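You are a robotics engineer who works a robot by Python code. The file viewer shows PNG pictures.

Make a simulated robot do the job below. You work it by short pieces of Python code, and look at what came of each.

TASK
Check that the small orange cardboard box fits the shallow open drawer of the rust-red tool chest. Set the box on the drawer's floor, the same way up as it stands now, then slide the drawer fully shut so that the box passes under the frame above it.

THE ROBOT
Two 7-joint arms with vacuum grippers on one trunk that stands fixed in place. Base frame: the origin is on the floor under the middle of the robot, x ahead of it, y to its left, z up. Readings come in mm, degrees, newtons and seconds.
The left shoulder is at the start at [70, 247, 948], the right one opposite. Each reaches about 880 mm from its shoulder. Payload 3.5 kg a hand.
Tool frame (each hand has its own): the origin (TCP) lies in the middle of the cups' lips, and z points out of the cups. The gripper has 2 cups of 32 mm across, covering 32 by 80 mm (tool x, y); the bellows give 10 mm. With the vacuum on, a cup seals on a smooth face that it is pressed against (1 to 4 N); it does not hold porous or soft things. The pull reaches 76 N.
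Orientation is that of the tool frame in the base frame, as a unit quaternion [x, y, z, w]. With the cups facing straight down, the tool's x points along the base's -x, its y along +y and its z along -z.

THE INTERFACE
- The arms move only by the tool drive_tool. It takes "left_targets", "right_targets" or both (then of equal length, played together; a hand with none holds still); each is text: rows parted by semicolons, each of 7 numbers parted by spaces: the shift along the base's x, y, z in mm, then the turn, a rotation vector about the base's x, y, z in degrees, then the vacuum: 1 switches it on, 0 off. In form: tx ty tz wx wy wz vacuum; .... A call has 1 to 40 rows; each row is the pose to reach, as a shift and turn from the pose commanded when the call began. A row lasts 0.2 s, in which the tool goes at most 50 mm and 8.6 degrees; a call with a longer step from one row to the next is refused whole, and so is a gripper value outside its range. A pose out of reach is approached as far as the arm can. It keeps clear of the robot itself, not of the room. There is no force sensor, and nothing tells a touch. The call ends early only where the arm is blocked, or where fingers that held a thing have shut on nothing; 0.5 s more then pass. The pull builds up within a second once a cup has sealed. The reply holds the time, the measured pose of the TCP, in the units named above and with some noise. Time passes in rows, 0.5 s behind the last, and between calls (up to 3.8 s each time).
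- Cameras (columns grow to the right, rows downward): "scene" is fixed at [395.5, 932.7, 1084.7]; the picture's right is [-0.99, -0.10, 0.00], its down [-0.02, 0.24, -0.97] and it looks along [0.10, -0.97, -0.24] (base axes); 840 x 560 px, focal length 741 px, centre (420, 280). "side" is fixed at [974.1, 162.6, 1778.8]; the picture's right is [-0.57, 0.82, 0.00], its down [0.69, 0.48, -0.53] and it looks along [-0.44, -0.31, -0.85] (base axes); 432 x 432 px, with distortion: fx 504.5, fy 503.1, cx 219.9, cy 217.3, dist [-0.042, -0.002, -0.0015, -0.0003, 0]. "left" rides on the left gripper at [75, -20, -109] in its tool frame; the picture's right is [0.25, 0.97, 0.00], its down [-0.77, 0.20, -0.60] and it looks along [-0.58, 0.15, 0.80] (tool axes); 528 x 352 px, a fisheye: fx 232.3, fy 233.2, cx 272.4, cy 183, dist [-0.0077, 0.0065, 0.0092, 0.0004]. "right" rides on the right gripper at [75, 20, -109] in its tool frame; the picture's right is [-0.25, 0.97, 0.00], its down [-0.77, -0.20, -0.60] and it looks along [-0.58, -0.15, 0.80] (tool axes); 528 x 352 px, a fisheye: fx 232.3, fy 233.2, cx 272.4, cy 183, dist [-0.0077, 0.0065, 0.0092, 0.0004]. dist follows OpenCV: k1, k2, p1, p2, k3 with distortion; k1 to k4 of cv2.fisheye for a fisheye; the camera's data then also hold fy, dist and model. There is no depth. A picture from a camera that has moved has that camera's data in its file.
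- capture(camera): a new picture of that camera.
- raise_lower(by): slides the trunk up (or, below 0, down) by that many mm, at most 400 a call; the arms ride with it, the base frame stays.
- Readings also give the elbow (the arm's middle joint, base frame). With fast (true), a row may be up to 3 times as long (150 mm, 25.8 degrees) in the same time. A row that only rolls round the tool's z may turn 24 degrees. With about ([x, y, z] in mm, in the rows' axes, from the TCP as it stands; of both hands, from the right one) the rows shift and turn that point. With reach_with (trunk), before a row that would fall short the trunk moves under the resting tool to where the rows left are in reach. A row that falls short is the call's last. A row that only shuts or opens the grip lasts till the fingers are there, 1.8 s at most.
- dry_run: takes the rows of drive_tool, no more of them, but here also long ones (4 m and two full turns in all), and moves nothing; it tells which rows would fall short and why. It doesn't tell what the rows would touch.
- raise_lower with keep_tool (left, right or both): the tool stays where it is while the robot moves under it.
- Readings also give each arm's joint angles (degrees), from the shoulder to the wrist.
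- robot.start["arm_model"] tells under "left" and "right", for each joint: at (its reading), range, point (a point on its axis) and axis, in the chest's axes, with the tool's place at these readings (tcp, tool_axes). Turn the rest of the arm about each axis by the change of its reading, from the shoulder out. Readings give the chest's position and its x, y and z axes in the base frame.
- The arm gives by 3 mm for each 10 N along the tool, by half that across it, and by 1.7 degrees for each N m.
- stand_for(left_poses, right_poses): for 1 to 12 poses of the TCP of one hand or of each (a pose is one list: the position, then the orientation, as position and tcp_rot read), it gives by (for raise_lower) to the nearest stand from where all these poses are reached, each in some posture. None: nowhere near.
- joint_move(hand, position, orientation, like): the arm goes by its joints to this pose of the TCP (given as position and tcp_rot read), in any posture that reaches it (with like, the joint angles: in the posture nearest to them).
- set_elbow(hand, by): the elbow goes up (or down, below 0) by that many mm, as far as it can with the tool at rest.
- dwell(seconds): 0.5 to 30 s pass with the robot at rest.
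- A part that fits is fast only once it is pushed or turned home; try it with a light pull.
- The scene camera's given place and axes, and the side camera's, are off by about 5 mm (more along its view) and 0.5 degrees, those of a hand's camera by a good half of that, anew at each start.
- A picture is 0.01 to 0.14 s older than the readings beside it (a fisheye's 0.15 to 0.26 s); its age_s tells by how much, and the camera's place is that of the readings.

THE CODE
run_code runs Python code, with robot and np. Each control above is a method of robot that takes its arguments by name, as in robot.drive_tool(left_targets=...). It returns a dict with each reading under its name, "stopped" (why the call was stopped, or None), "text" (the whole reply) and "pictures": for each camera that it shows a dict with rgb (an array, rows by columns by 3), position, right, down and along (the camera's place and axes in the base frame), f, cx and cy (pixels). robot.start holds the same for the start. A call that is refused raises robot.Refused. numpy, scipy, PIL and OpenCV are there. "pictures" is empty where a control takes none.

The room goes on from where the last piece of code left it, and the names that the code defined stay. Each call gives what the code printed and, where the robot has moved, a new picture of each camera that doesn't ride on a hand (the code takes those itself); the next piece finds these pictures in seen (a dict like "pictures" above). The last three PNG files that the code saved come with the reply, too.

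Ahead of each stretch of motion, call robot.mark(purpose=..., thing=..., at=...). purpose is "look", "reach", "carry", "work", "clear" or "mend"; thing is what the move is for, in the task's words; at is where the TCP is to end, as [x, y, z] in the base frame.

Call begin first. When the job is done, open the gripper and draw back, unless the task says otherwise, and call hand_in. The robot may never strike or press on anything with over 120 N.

Request:
begin()

```text
The code runs in /workdir/runs/start0.
time_s: 0.0
left_position: [608.8, 77.4, 1103.2]
left_tcp_rot: [0.0, 1.0, 0.0, 0.0]
left_joint angles: [144.3, -12.5, 13.2, 43.8, 14.1, -99.0, 4.0]
left_elbow: [299.5, 165.9, 1211.1]
right_position: [507.1, -382.0, 1087.3]
right_tcp_rot: [0.0, 1.0, 0.0, 0.0]
right_joint angles: [165.5, 4.8, -13.9, 81.1, 9.5, -83.6, -24.1]
right_elbow: [188.0, -285.0, 1283.2]
trunk travel left (down, up): [-443.0, 397.0]
chest position: [0.8, 0.0, 947.6]
chest axes: [[1.0, 0.0, -0.0002], [0.0, 1.0, 0.0001], [0.0002, -0.0001, 1.0]]
at 0 s; pictures: scene, side
```

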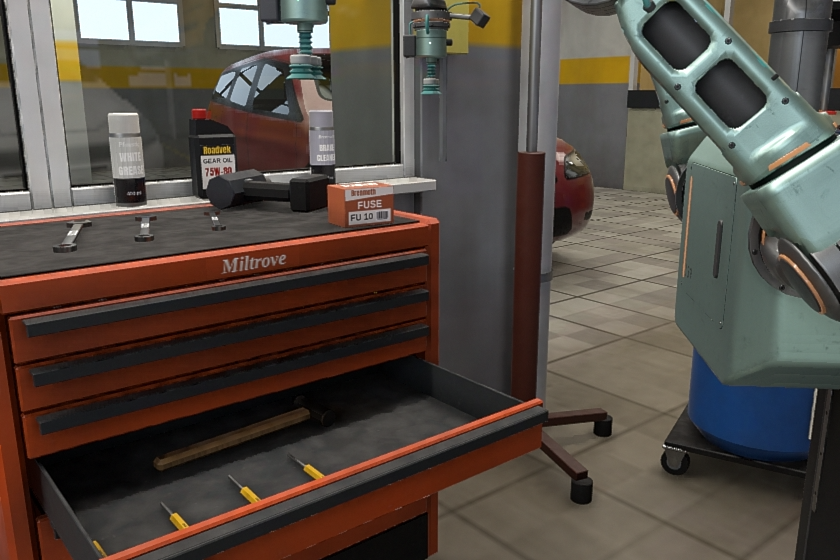

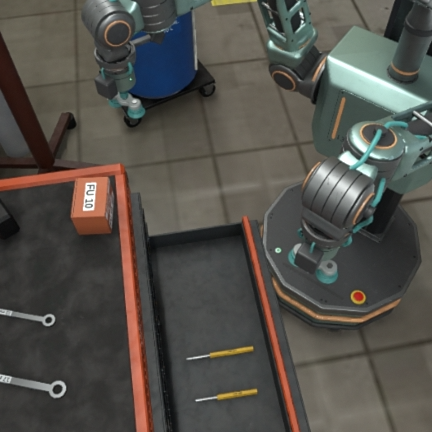

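```python
from PIL import Image
import cv2, json
print(robot.start.keys())
print(robot.start['text'])
print(robot.start['arm_model'])
P={}
for c in ['scene','side','left','right']:
    r=robot.capture(camera=c)
    p=r['pictures'][c]
    P[c]=p
    print(c,{k:v for k,v in p.items() if k!='rgb'})
    Image.fromarray(p['rgb']).save(f'{c}0.png')
def up(p,name,s=2,box=None):
    im=Image.fromarray(p['rgb'])
    if box: im=im.crop(box)
    im.resize((im.width*s,im.height*s),Image.BICUBIC).save(name)
up(P['left'],'l.png');up(P['right'],'r.png');up(P['side'],'s.png',3)
```

```text
dict_keys(['stopped', 'text', 'time_s', 'left_position', 'left_tcp_rot', 'left_joint angles', 'left_elbow', 'right_position', 'right_tcp_rot', 'right_joint angles', 'right_elbow', 'trunk travel left (down, up)', 'chest position', 'chest axes', 'pictures', 'arm_model'])
time_s: 0.0
left_position: [608.8, 77.4, 1103.2]
left_tcp_rot: [0.0, 1.0, 0.0, 0.0]
left_joint angles: [144.3, -12.5, 13.2, 43.8, 14.1, -99.0, 4.0]
left_elbow: [299.5, 165.9, 1211.1]
right_position: [507.1, -382.0, 1087.3]
right_tcp_rot: [0.0, 1.0, 0.0, 0.0]
right_joint angles: [165.5, 4.8, -13.9, 81.1, 9.5, -83.6, -24.1]
right_elbow: [188.0, -285.0, 1283.2]
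trunk travel left (down, up): [-443.0, 397.0]
chest position: [0.8, 0.0, 947.6]
chest axes: [[1.0, 0.0, -0.0002], [0.0, 1.0, 0.0001], [0.0002, -0.0001, 1.0]]
{'left': {'at': [144.29, -12.48, 13.16, 43.79, 14.1, -98.97, 4.0], 'range': [[-66.0, 170.0], [-23.0, 147.0], [-147.0, 147.0], [2.0, 144.0], [-84.0, 84.0], [-115.0, 115.0], [-172.0, 172.0]], 'point': [[69.9, 174.3, 0.1], [69.9, 246.8, 0.1], [130.9, 223.7, 85.0], [297.1, 162.7, 264.4], [532.6, 83.7, 333.9], [609.2, 78.4, 346.0], [609.2, 78.4, 291.0]], 'axis': [[0.0, -1.0, 0.0001], [-0.812, 0.0001, 0.5836], [-0.5698, 0.2161, -0.7928], [0.3077, 0.9507, 0.0379], [-0.1558, 0.011, 0.9877], [-0.0697, -0.9976, 0.0001], [-0.0002, 0.0001, 1.0]], 'slides': [False, False, False, False, False, False, False], 'tcp': [609.2, 78.4, 156.0], 'tool_axes': [[-1.0, -0.0001, -0.0002], [-0.0001, 1.0, -0.0001], [0.0002, -0.0001, -1.0]]}, 'right': {'at': [165.52, 4.8, -13.94, 81.13, 9.47, -83.58, -24.1], 'range': [[-66.0, 170.0], [-23.0, 147.0], [-147.0, 147.0], [2.0, 144.0], [-84.0, 84.0], [-115.0, 115.0], [-172.0, 172.0]], 'point': [[69.9, -174.1, 0.1], [69.9, -246.6, 0.1], [96.5, -255.6, 103.5], [187.9, -283.9, 336.7], [437.4, -349.4, 339.4], [507.8, -380.9, 330.7], [507.8, -380.9, 275.7]], 'axis': [[0.0, -1.0, 0.0001], [0.9683, 0.0, -0.2499], [0.249, -0.0835, 0.9649], [0.2535, 0.9672, 0.0183], [-0.1019, 0.0455, -0.9938], [-0.4083, -0.9128, 0.0], [0.0002, -0.0001, -1.0]], 'slides': [False, False, False, False, False, False, False], 'tcp': [507.9, -380.9, 140.7], 'tool_axes': [[-1.0, 0.0, -0.0002], [0.0, 1.0, -0.0001], [0.0002, -0.0001, -1.0]]}}
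scene {'position': array([ 395.5,  932.7, 1084.7]), 'right': array([-0.9946, -0.1034,  0.    ]), 'down': array([-0.0247,  0.2372, -0.9711]), 'along': array([ 0.1004, -0.9659, -0.2385]), 'f': 741.2, 'cx': 420.0, 'cy': 280.0, 'age_s': 0.021}
side {'position': array([ 974.1,  162.6, 1778.8]), 'right': array([-0.5726,  0.8198,  0.    ]), 'down': array([ 0.6929,  0.484 , -0.5344]), 'along': array([-0.4381, -0.306 , -0.8452]), 'f': 504.5, 'cx': 219.9, 'cy': 217.3, 'fy': 503.1, 'dist': array([-0.042 , -0.002 , -0.0015, -0.0003,  0.    ]), 'model': 'radial', 'age_s': 0.022}
left {'position': array([ 534.5,   59.7, 1213.2]), 'right': array([-0.2523,  0.9677,  0.0013]), 'down': array([0.771 , 0.2001, 0.6046]), 'along': array([ 0.5847,  0.1535, -0.7965]), 'f': 232.3, 'cx': 272.4, 'cy': 183.0, 'fy': 233.2, 'dist': array([-0.0077,  0.0065,  0.0092,  0.0004]), 'model': 'fisheye', 'age_s': 0.193}
right {'position': array([ 433.8, -362. , 1195.3]), 'right': array([ 2.51e-01,  9.68e-01, -8.00e-04]), 'down': array([ 0.7711, -0.1996,  0.6046]), 'along': array([ 0.585 , -0.1524, -0.7966]), 'f': 232.3, 'cx': 272.4, 'cy': 183.0, 'fy': 233.2, 'dist': array([-0.0077,  0.0065,  0.0092,  0.0004]), 'model': 'fisheye', 'age_s': 0.228}
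at 0 s; pictures: l.png, r.png, s.png
```

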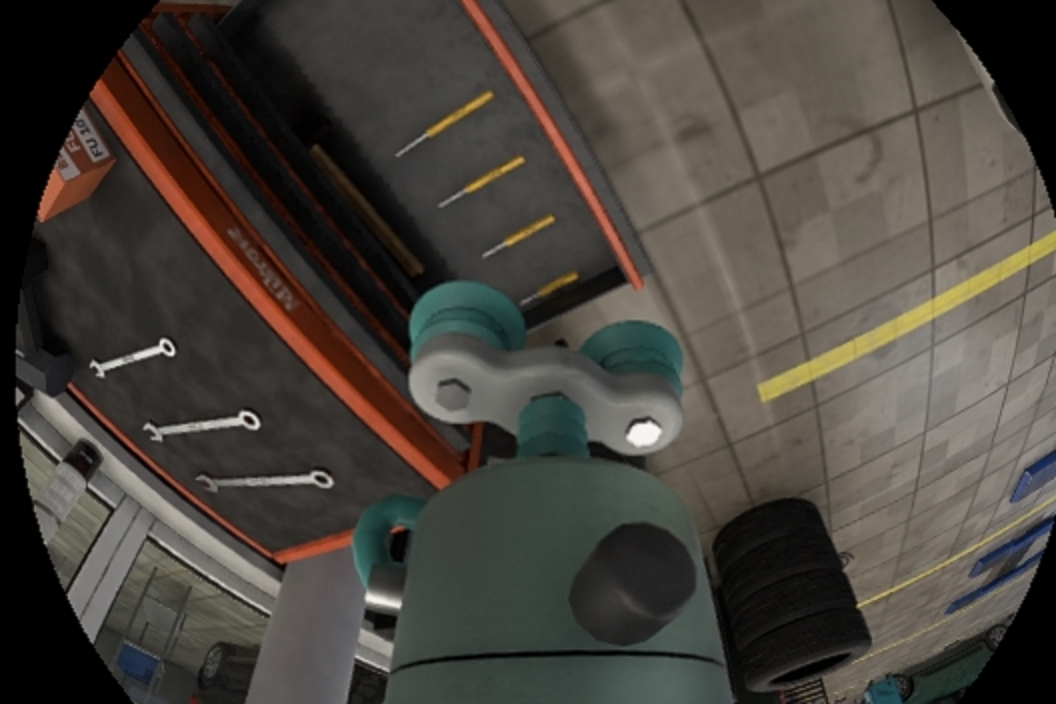

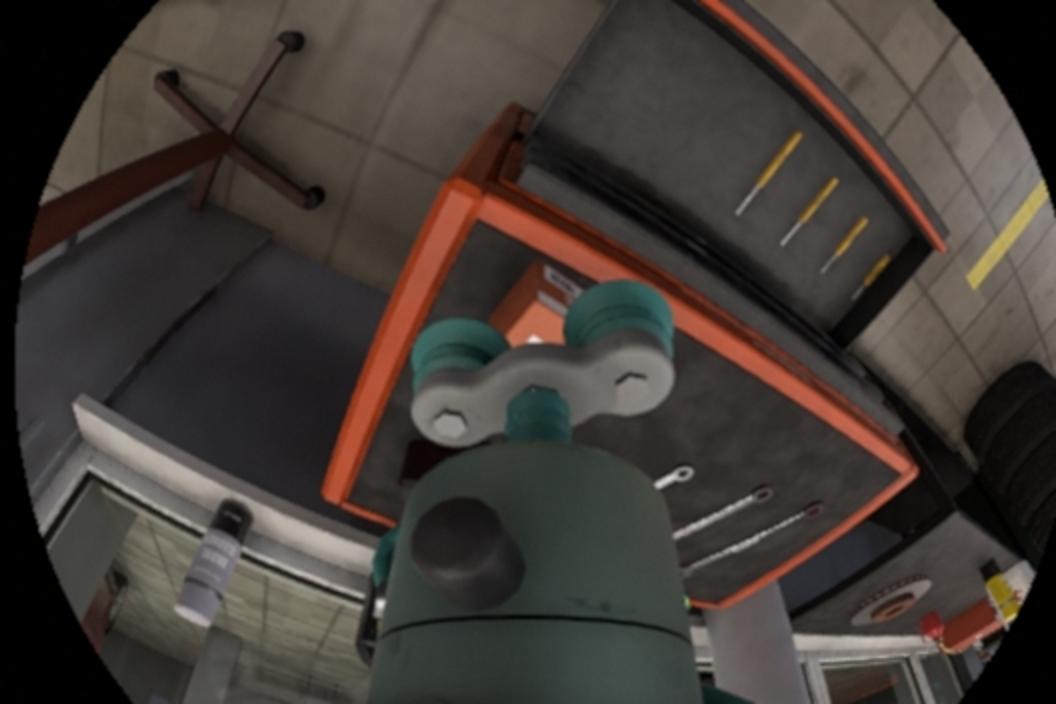

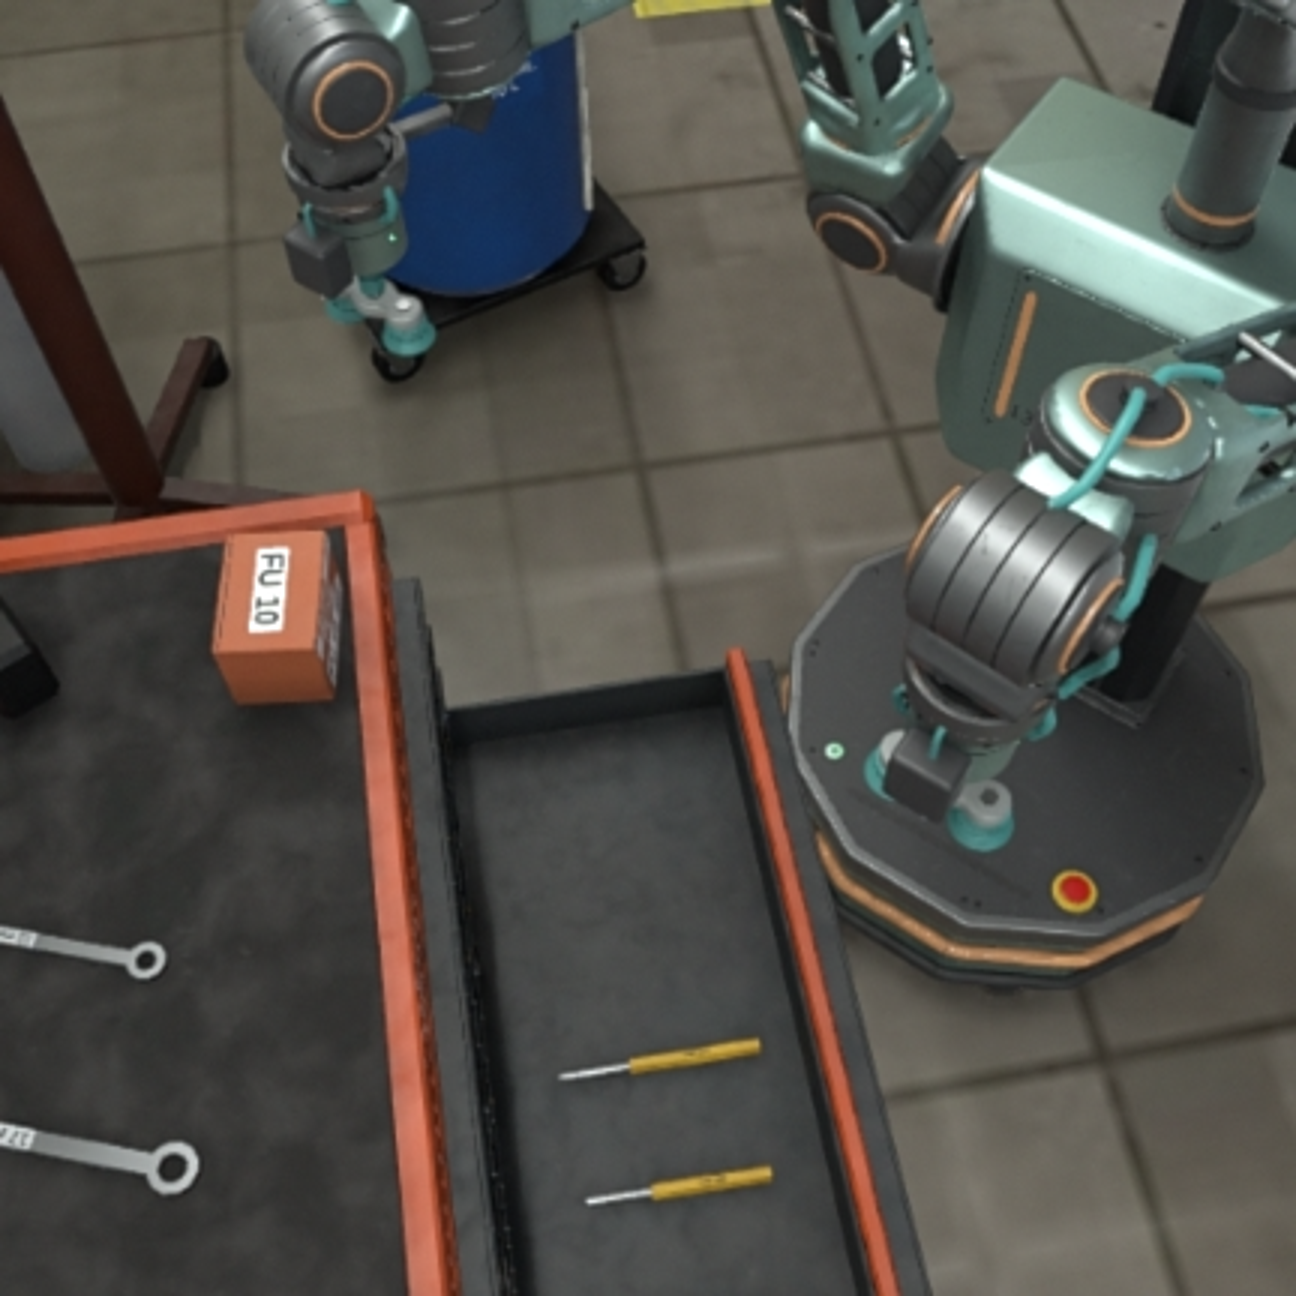

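```python
from PIL import ImageDraw
def K(p): return np.array([[p['f'],0,p['cx']],[0,p.get('fy',p['f']),p['cy']],[0,0,1.]])
def Rm(p):
    R=np.array([p['right'],p['down'],p['along']],float)
    u,s,vt=np.linalg.svd(R); return u@vt
def ray(p,uv):
    uv=np.array(uv,float).reshape(1,1,2)
    m=p.get('model')
    if m=='fisheye': n=cv2.fisheye.undistortPoints(uv,K(p),np.array(p['dist'],float))[0,0]
    elif m=='radial': n=cv2.undistortPoints(uv,K(p),np.array(p['dist'],float))[0,0]
    else: n=np.array([(uv[0,0,0]-p['cx'])/p['f'],(uv[0,0,1]-p['cy'])/p['f']])
    d=Rm(p).T@np.array([n[0],n[1],1]); return np.array(p['position'],float),d/np.linalg.norm(d)
def proj(p,X):
    X=np.atleast_2d(np.array(X,float)); c=(X-p['position'])@Rm(p).T
    m=p.get('model')
    if m=='fisheye':
        r=np.hypot(c[:,0],c[:,1]); th=np.arctan2(r,c[:,2]); k=p['dist']
        td=th*(1+k[0]*th**2+k[1]*th**4+k[2]*th**6+k[3]*th**8)
        return np.stack([p['f']*td*c[:,0]/r+p['cx'],p['fy']*td*c[:,1]/r+p['cy']],1)
    d=np.array(p['dist'],float) if m=='radial' else np.zeros(5)
    return cv2.projectPoints(c,np.zeros(3),np.zeros(3),K(p),d)[0][:,0]
def tri(obs):
    A=np.zeros((3,3));b=np.zeros(3)
    for p,uv in obs:
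        o,d=ray(p,uv);M=np.eye(3)-np.outer(d,d);A+=M;b+=M@o
    X=np.linalg.solve(A,b)
    return X,[np.round(proj(p,X)[0]-uv,1) for p,uv in obs]
def onz(p,uv,z):
    o,d=ray(p,uv);return o+d*(z-o[2])/d[2]
def zoom(p,box,name,s=8,pts=None,step=10,gamma=1.0,lines=None):
    a=p['rgb']
    if gamma!=1: a=(255*(a/255.)**gamma).astype(np.uint8)
    im=Image.fromarray(a).crop(box); im=im.resize((im.width*s,im.height*s),Image.BICUBIC)
    d=ImageDraw.Draw(im)
    f=lambda u,v:((u-box[0]+.5)*s,(v-box[1]+.5)*s)
    for u in range(-(-box[0]//step)*step,box[2],step):
        x=f(u,0)[0]; d.line([x,0,x,8],fill=(0,255,255)); d.text((x+2,8),str(u),fill=(0,255,255))
        for v in range(-(-box[1]//step)*step,box[3],step):
            y=f(0,v)[1]; d.ellipse([x-1,y-1,x+1,y+1],fill=(0,255,255))
    for v in range(-(-box[1]//step)*step,box[3],step):
        y=f(0,v)[1]; d.line([0,y,8,y],fill=(0,255,255)); d.text((10,y-4),str(v),fill=(0,255,255))
    if pts is not None:
        for u,v in pts:
            x,y=f(u,v); d.ellipse([x-3,y-3,x+3,y+3],outline=(0,255,0))
    if lines is not None:
        for A,B in lines:
            q=proj(p,np.linspace(A,B,20)); d.line([f(*t) for t in q],fill=(0,255,0))
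    im.save(name)
def avg(c,n=8):
    ps=[robot.capture(camera=c)['pictures'][c] for i in range(n)]
    p=dict(ps[-1]); p['rgb']=np.mean([q['rgb'] for q in ps],0).round().astype(np.uint8)
    for k in ['position','right','down','along']: p[k]=np.mean([q[k] for q in ps],0)
    return p
for c in P: P[c]=avg(c,6)
zoom(P['scene'],(310,165,450,255),'a.png',9)
zoom(P['side'],(55,150,155,250),'b.png',10)
zoom(P['right'],(200,70,340,200),'c.png',8)
```

```text
at 0 s; pictures: a.png, b.png, c.png
```

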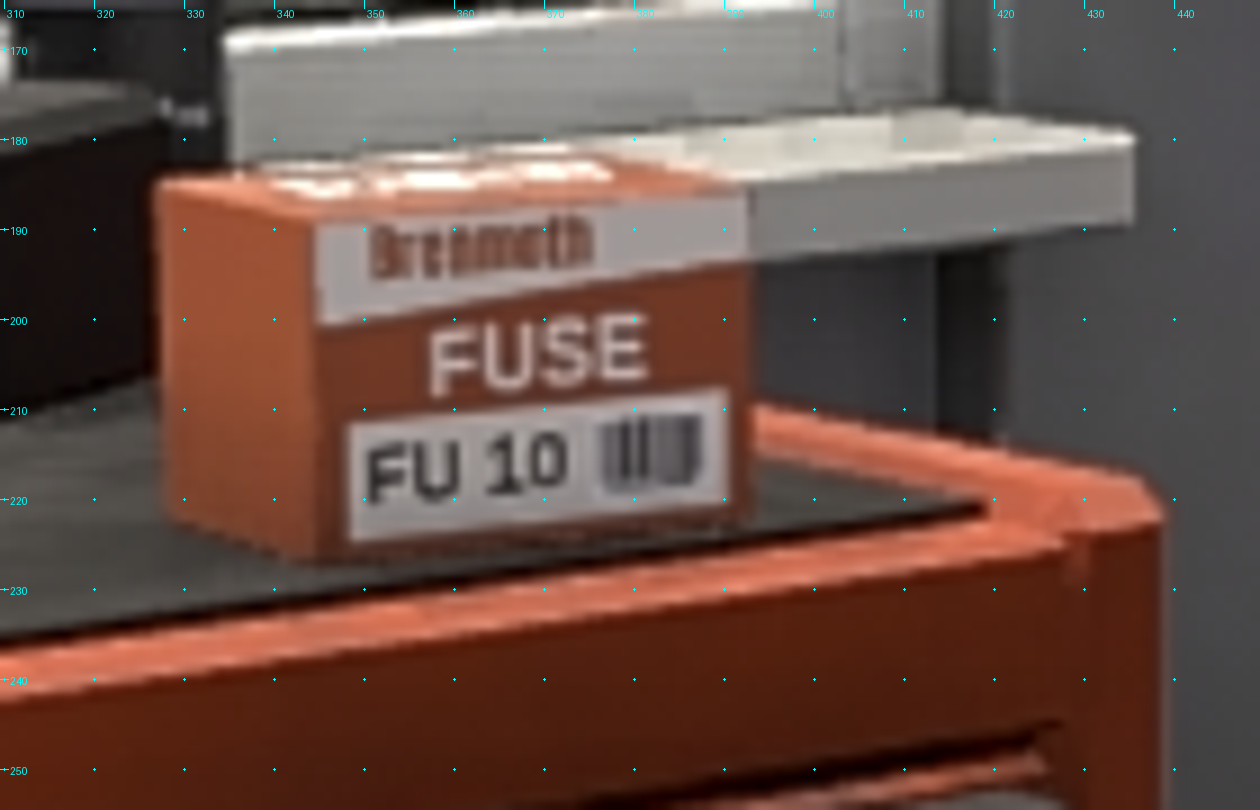

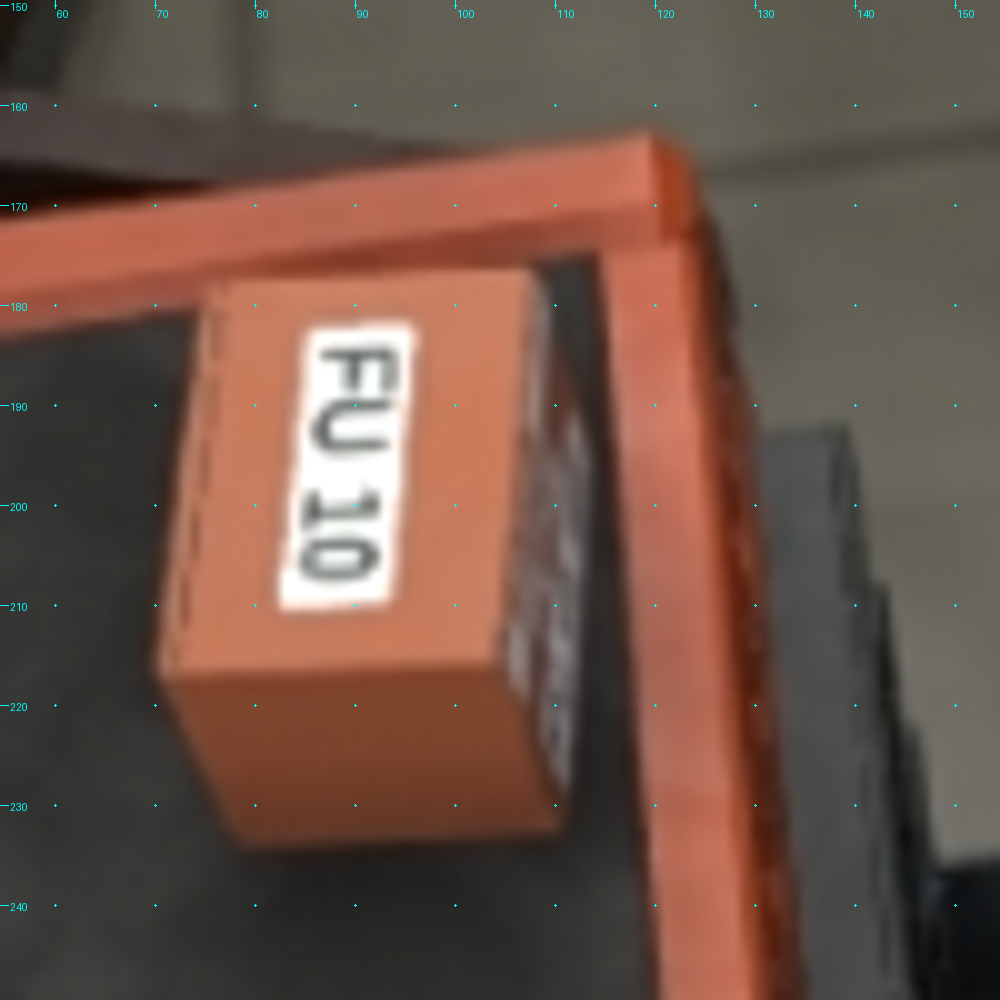

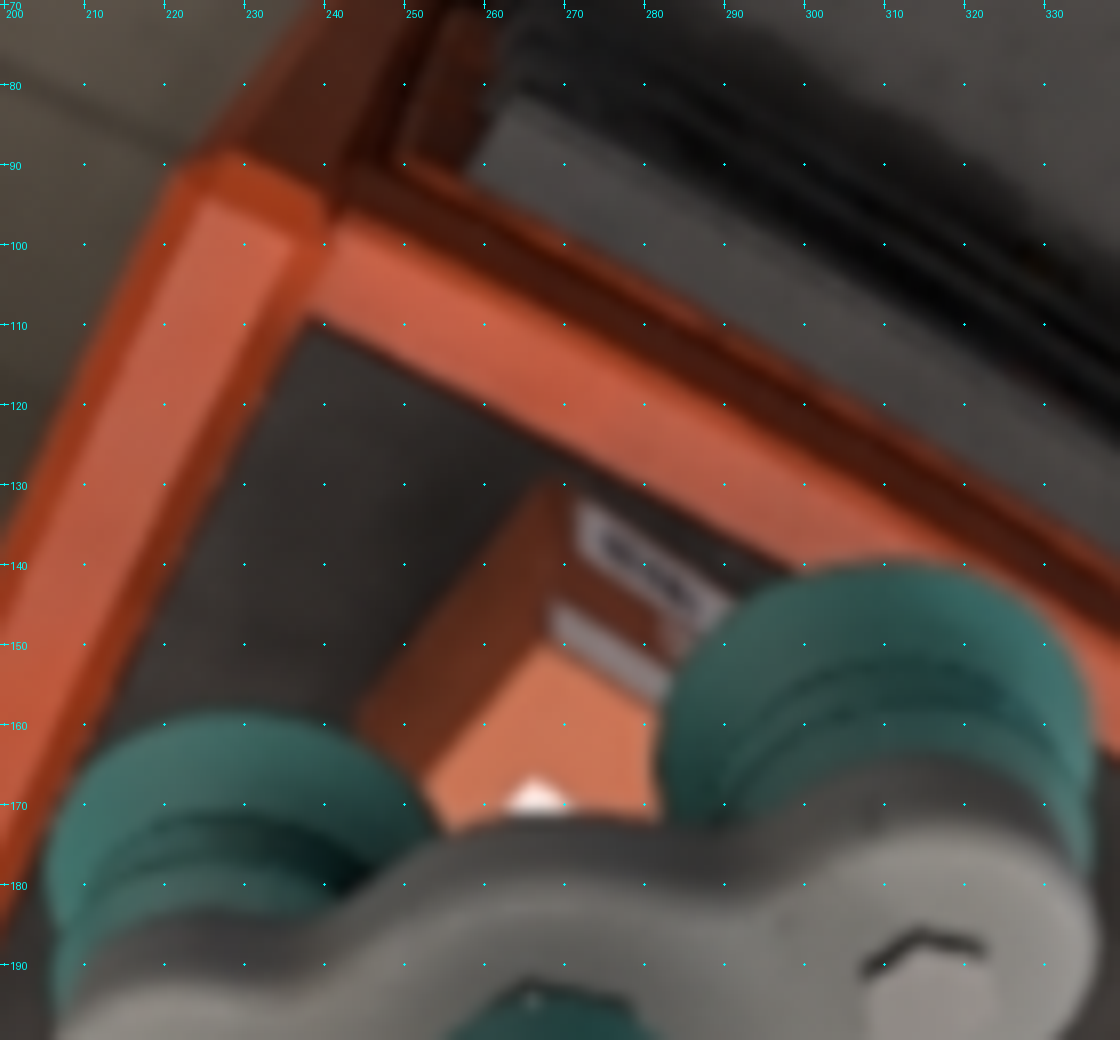

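```python
S,D,L,Rr=P['scene'],P['side'],P['left'],P['right']
obs={
'top_FR':[(S,(392.7,185.3)),(D,(108.3,176.4)),(Rr,(267,149.6))],
'top_FL':[(S,(344.3,188.6)),(D,(104.6,215.6))],
'top_BL':[(S,(326.8,184.6)),(D,(70,217.1))],
'top_BR':[(S,(375,181)),(D,(75,177.6)),(Rr,(251.9,168))],
'bot_FL':[(S,(344.8,227.6)),(D,(111,232.6))],
'bot_BL':[(S,(327.8,222)),(D,(78.5,234.6))],
'bot_FR':[(S,(393.2,222.7)),(Rr,(268.8,128.2))],
}
for k,o in obs.items():
    X,e=tri(o);print(k,X.round(1),e)
zoom(S,(360,320,570,480),'a.png',6,gamma=0.6)
zoom(S,(0,400,200,560),'b.png',6,gamma=0.6)
zoom(D,(125,195,285,295),'c.png',8,gamma=0.6)
```

```text
top_FR [ 581.1 -403.2  926.3] [array([1.7, 2.4]), array([-1.2, -1.8]), array([3.3, 2.6])]
top_FL [ 661.4 -336.3  930.8] [array([-0.9,  0.5]), array([ 0.3, -0.8])]
top_BL [ 704.4 -390.3  931.4] [array([-0.7,  0.4]), array([ 0.2, -0.7])]
top_BR [ 618.6 -445.   925.6] [array([2.7, 4.2]), array([ 5.5, -0.2]), array([-2.8, 12.2])]
bot_FL [ 661.4 -336.1  862.6] [array([-0.5,  0.2]), array([ 0.1, -0.4])]
bot_BL [ 704.4 -389.3  863. ] [array([-0.7,  0.3]), array([ 0.2, -0.6])]
bot_FR [ 579.9 -404.6  860.1] [array([2.3, 0.9]), array([0.9, 2.8])]
at 0 s; pictures: a.png, b.png, c.png
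```

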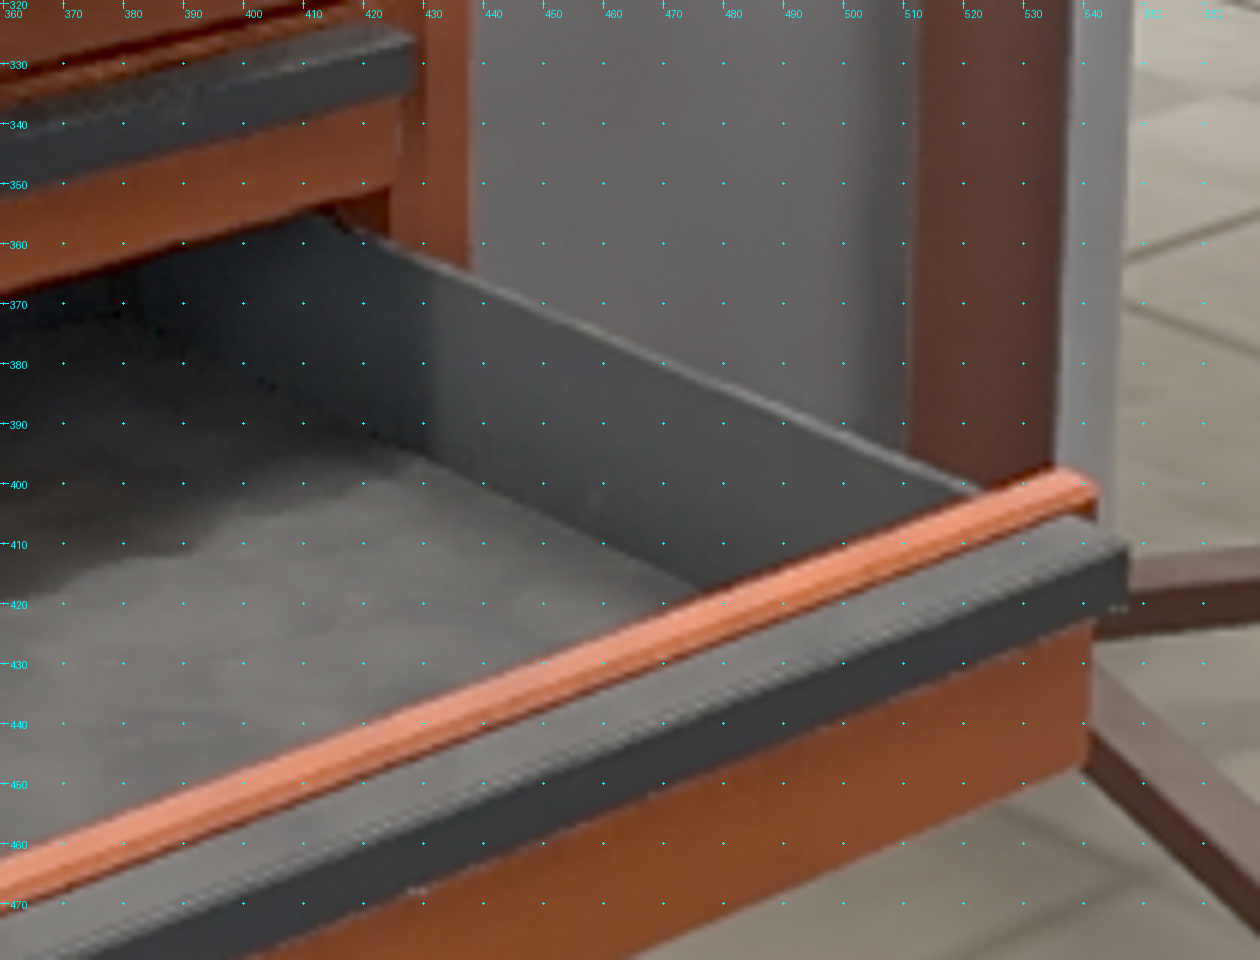

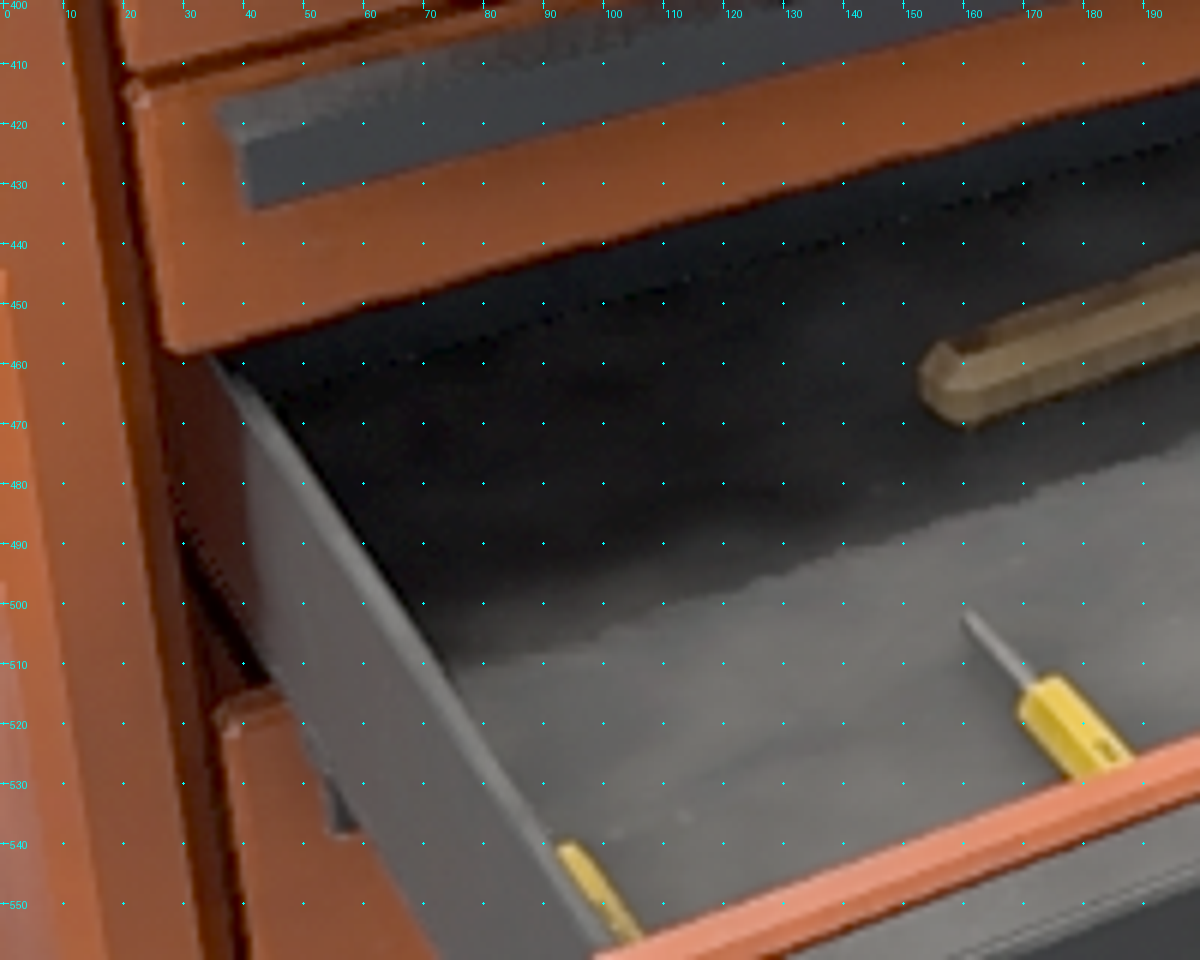

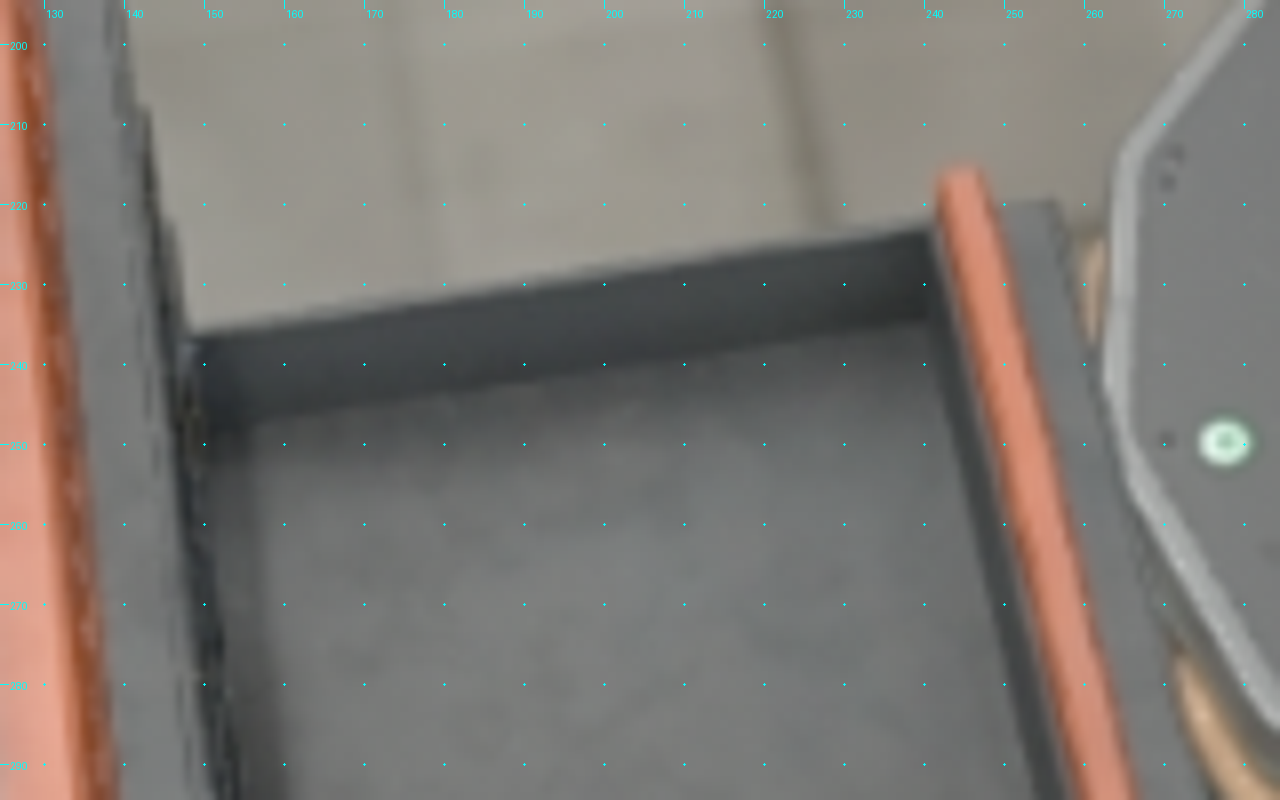

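```python
zoom(L,(170,20,340,170),'a.png',7,gamma=0.7)
zoom(L,(10,30,180,260),'b.png',5,gamma=0.7)
zoom(Rr,(350,50,490,190),'c.png',8,gamma=0.7)
```

```text
at 0 s; pictures: a.png, b.png, c.png
```

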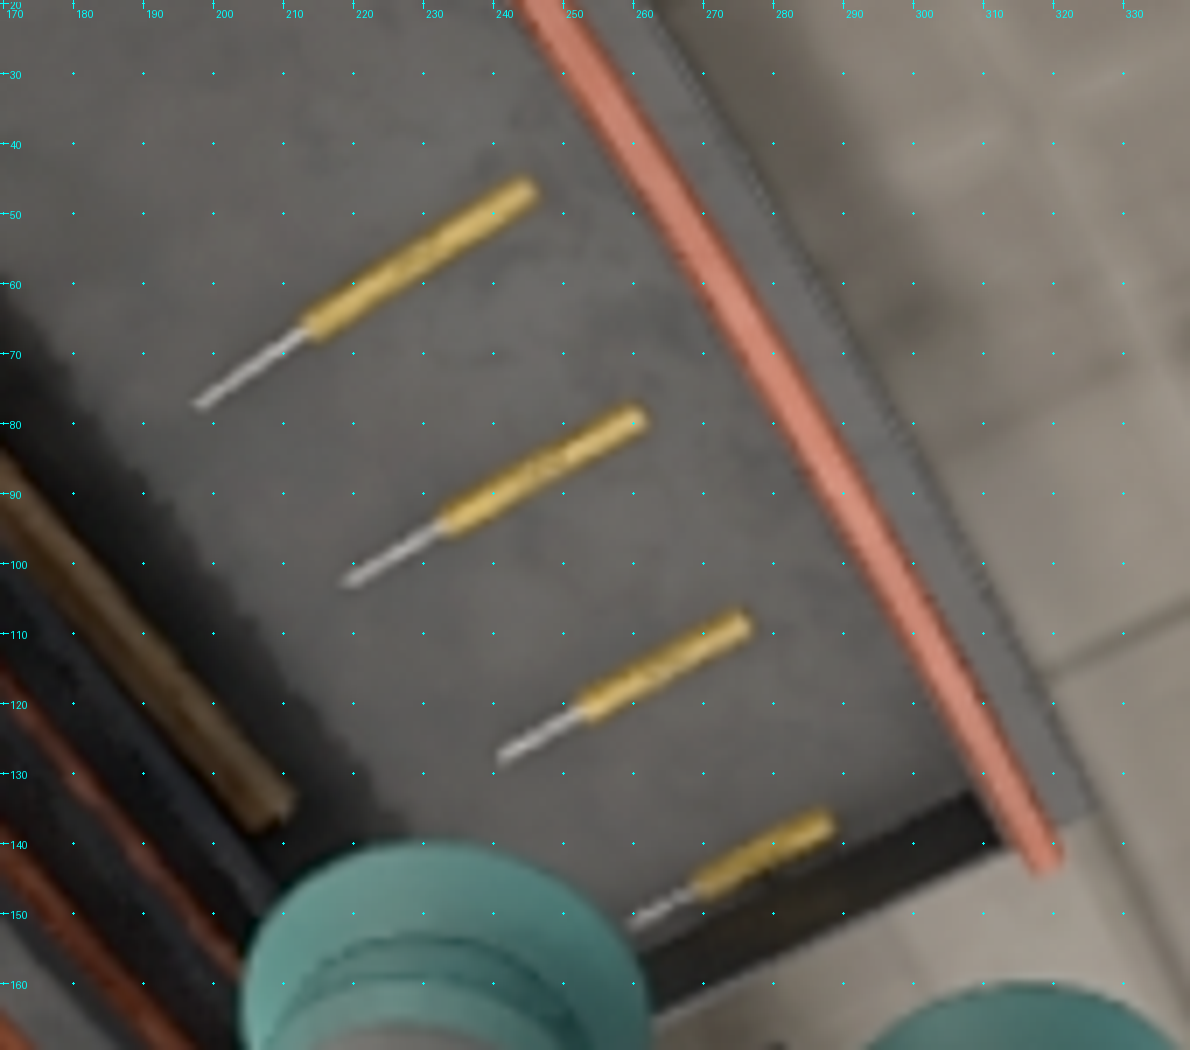

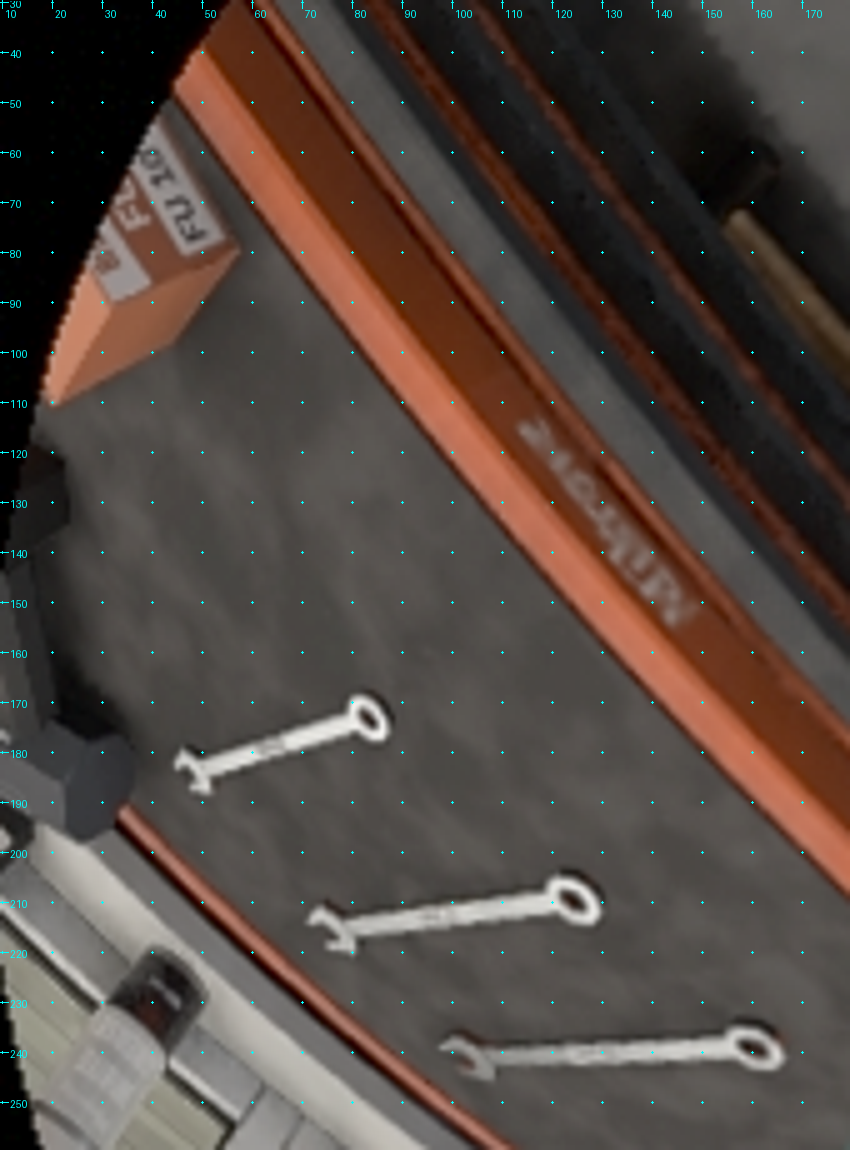

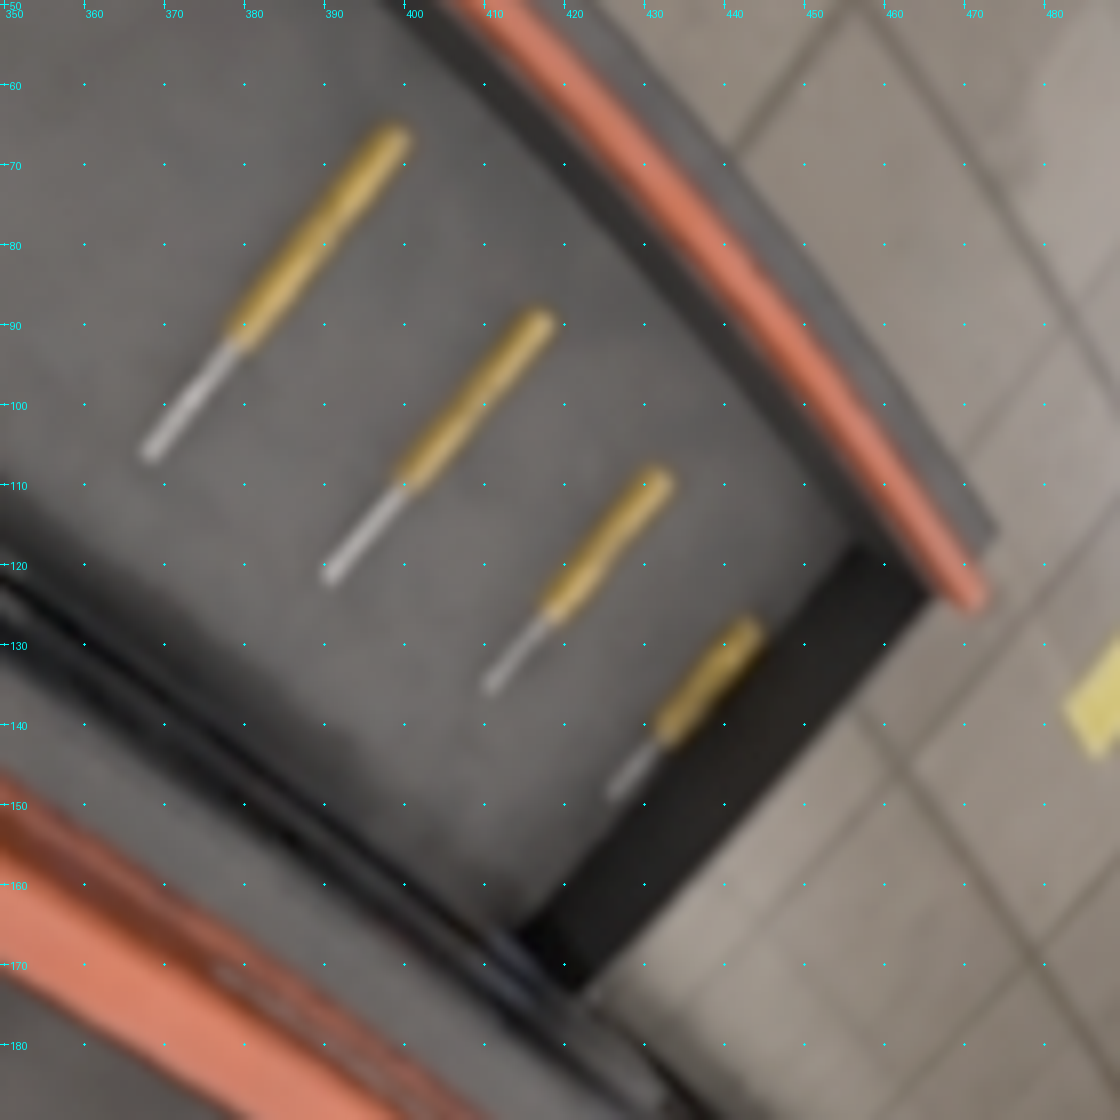

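```python
zoom(S,(140,440,340,540),'a.png',6,gamma=0.7)
zoom(D,(170,335,280,415),'b.png',10,gamma=0.7)
zoom(Rr,(310,210,470,310),'c.png',8,gamma=0.7)
```

```text
at 0 s; pictures: a.png, b.png, c.png
```

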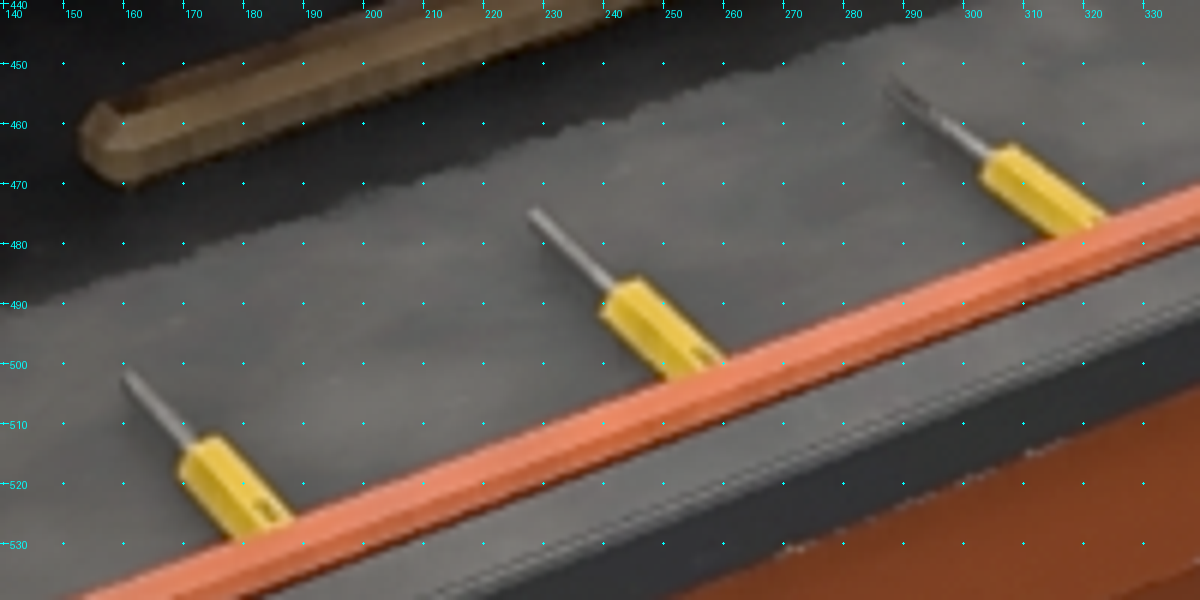

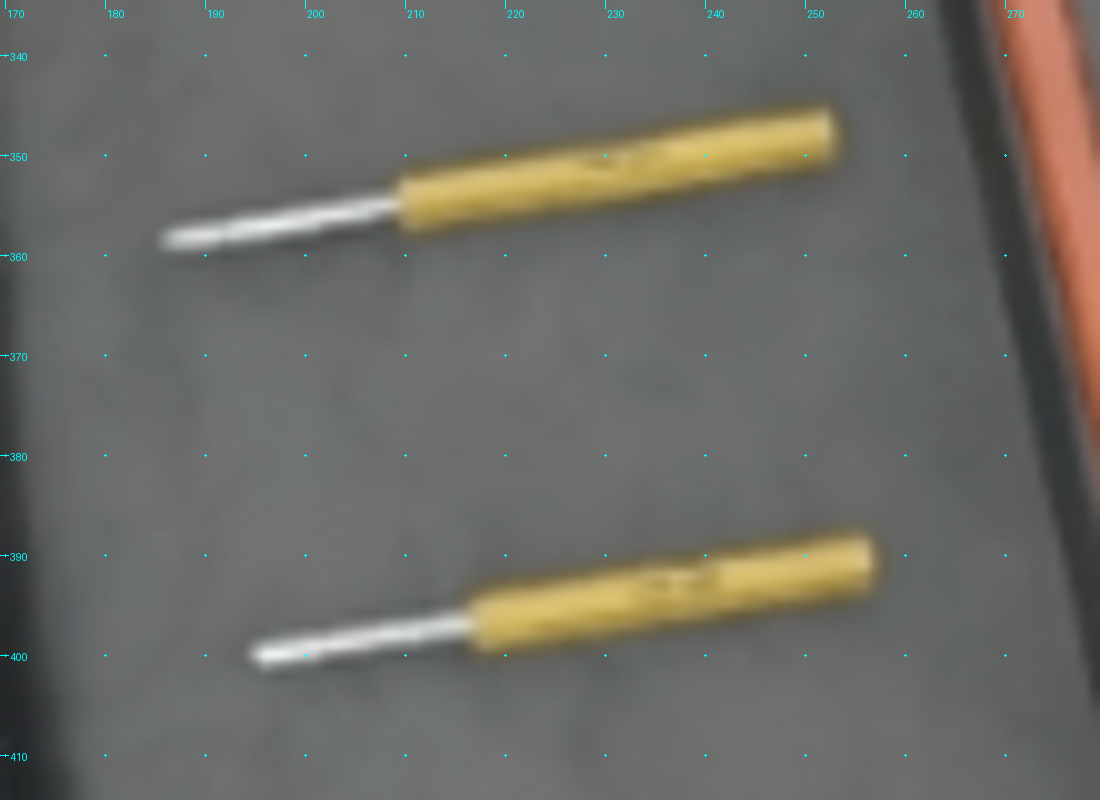

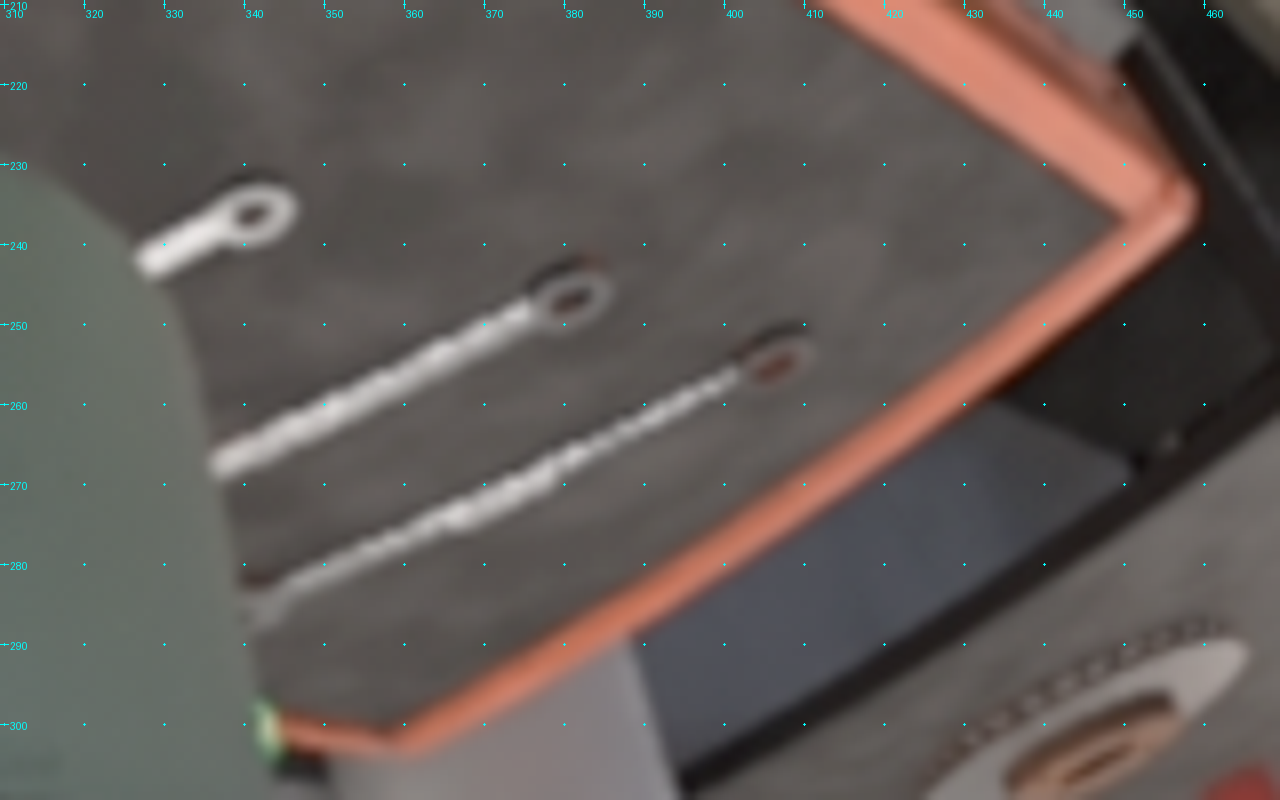

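```python
zoom(S,(40,195,240,265),'a.png',6,gamma=0.7)
zoom(D,(0,300,100,410),'b.png',9,gamma=0.7)
zoom(S,(270,30,470,110),'c.png',7,gamma=0.7)
```

```text
at 0 s; pictures: a.png, b.png, c.png
```

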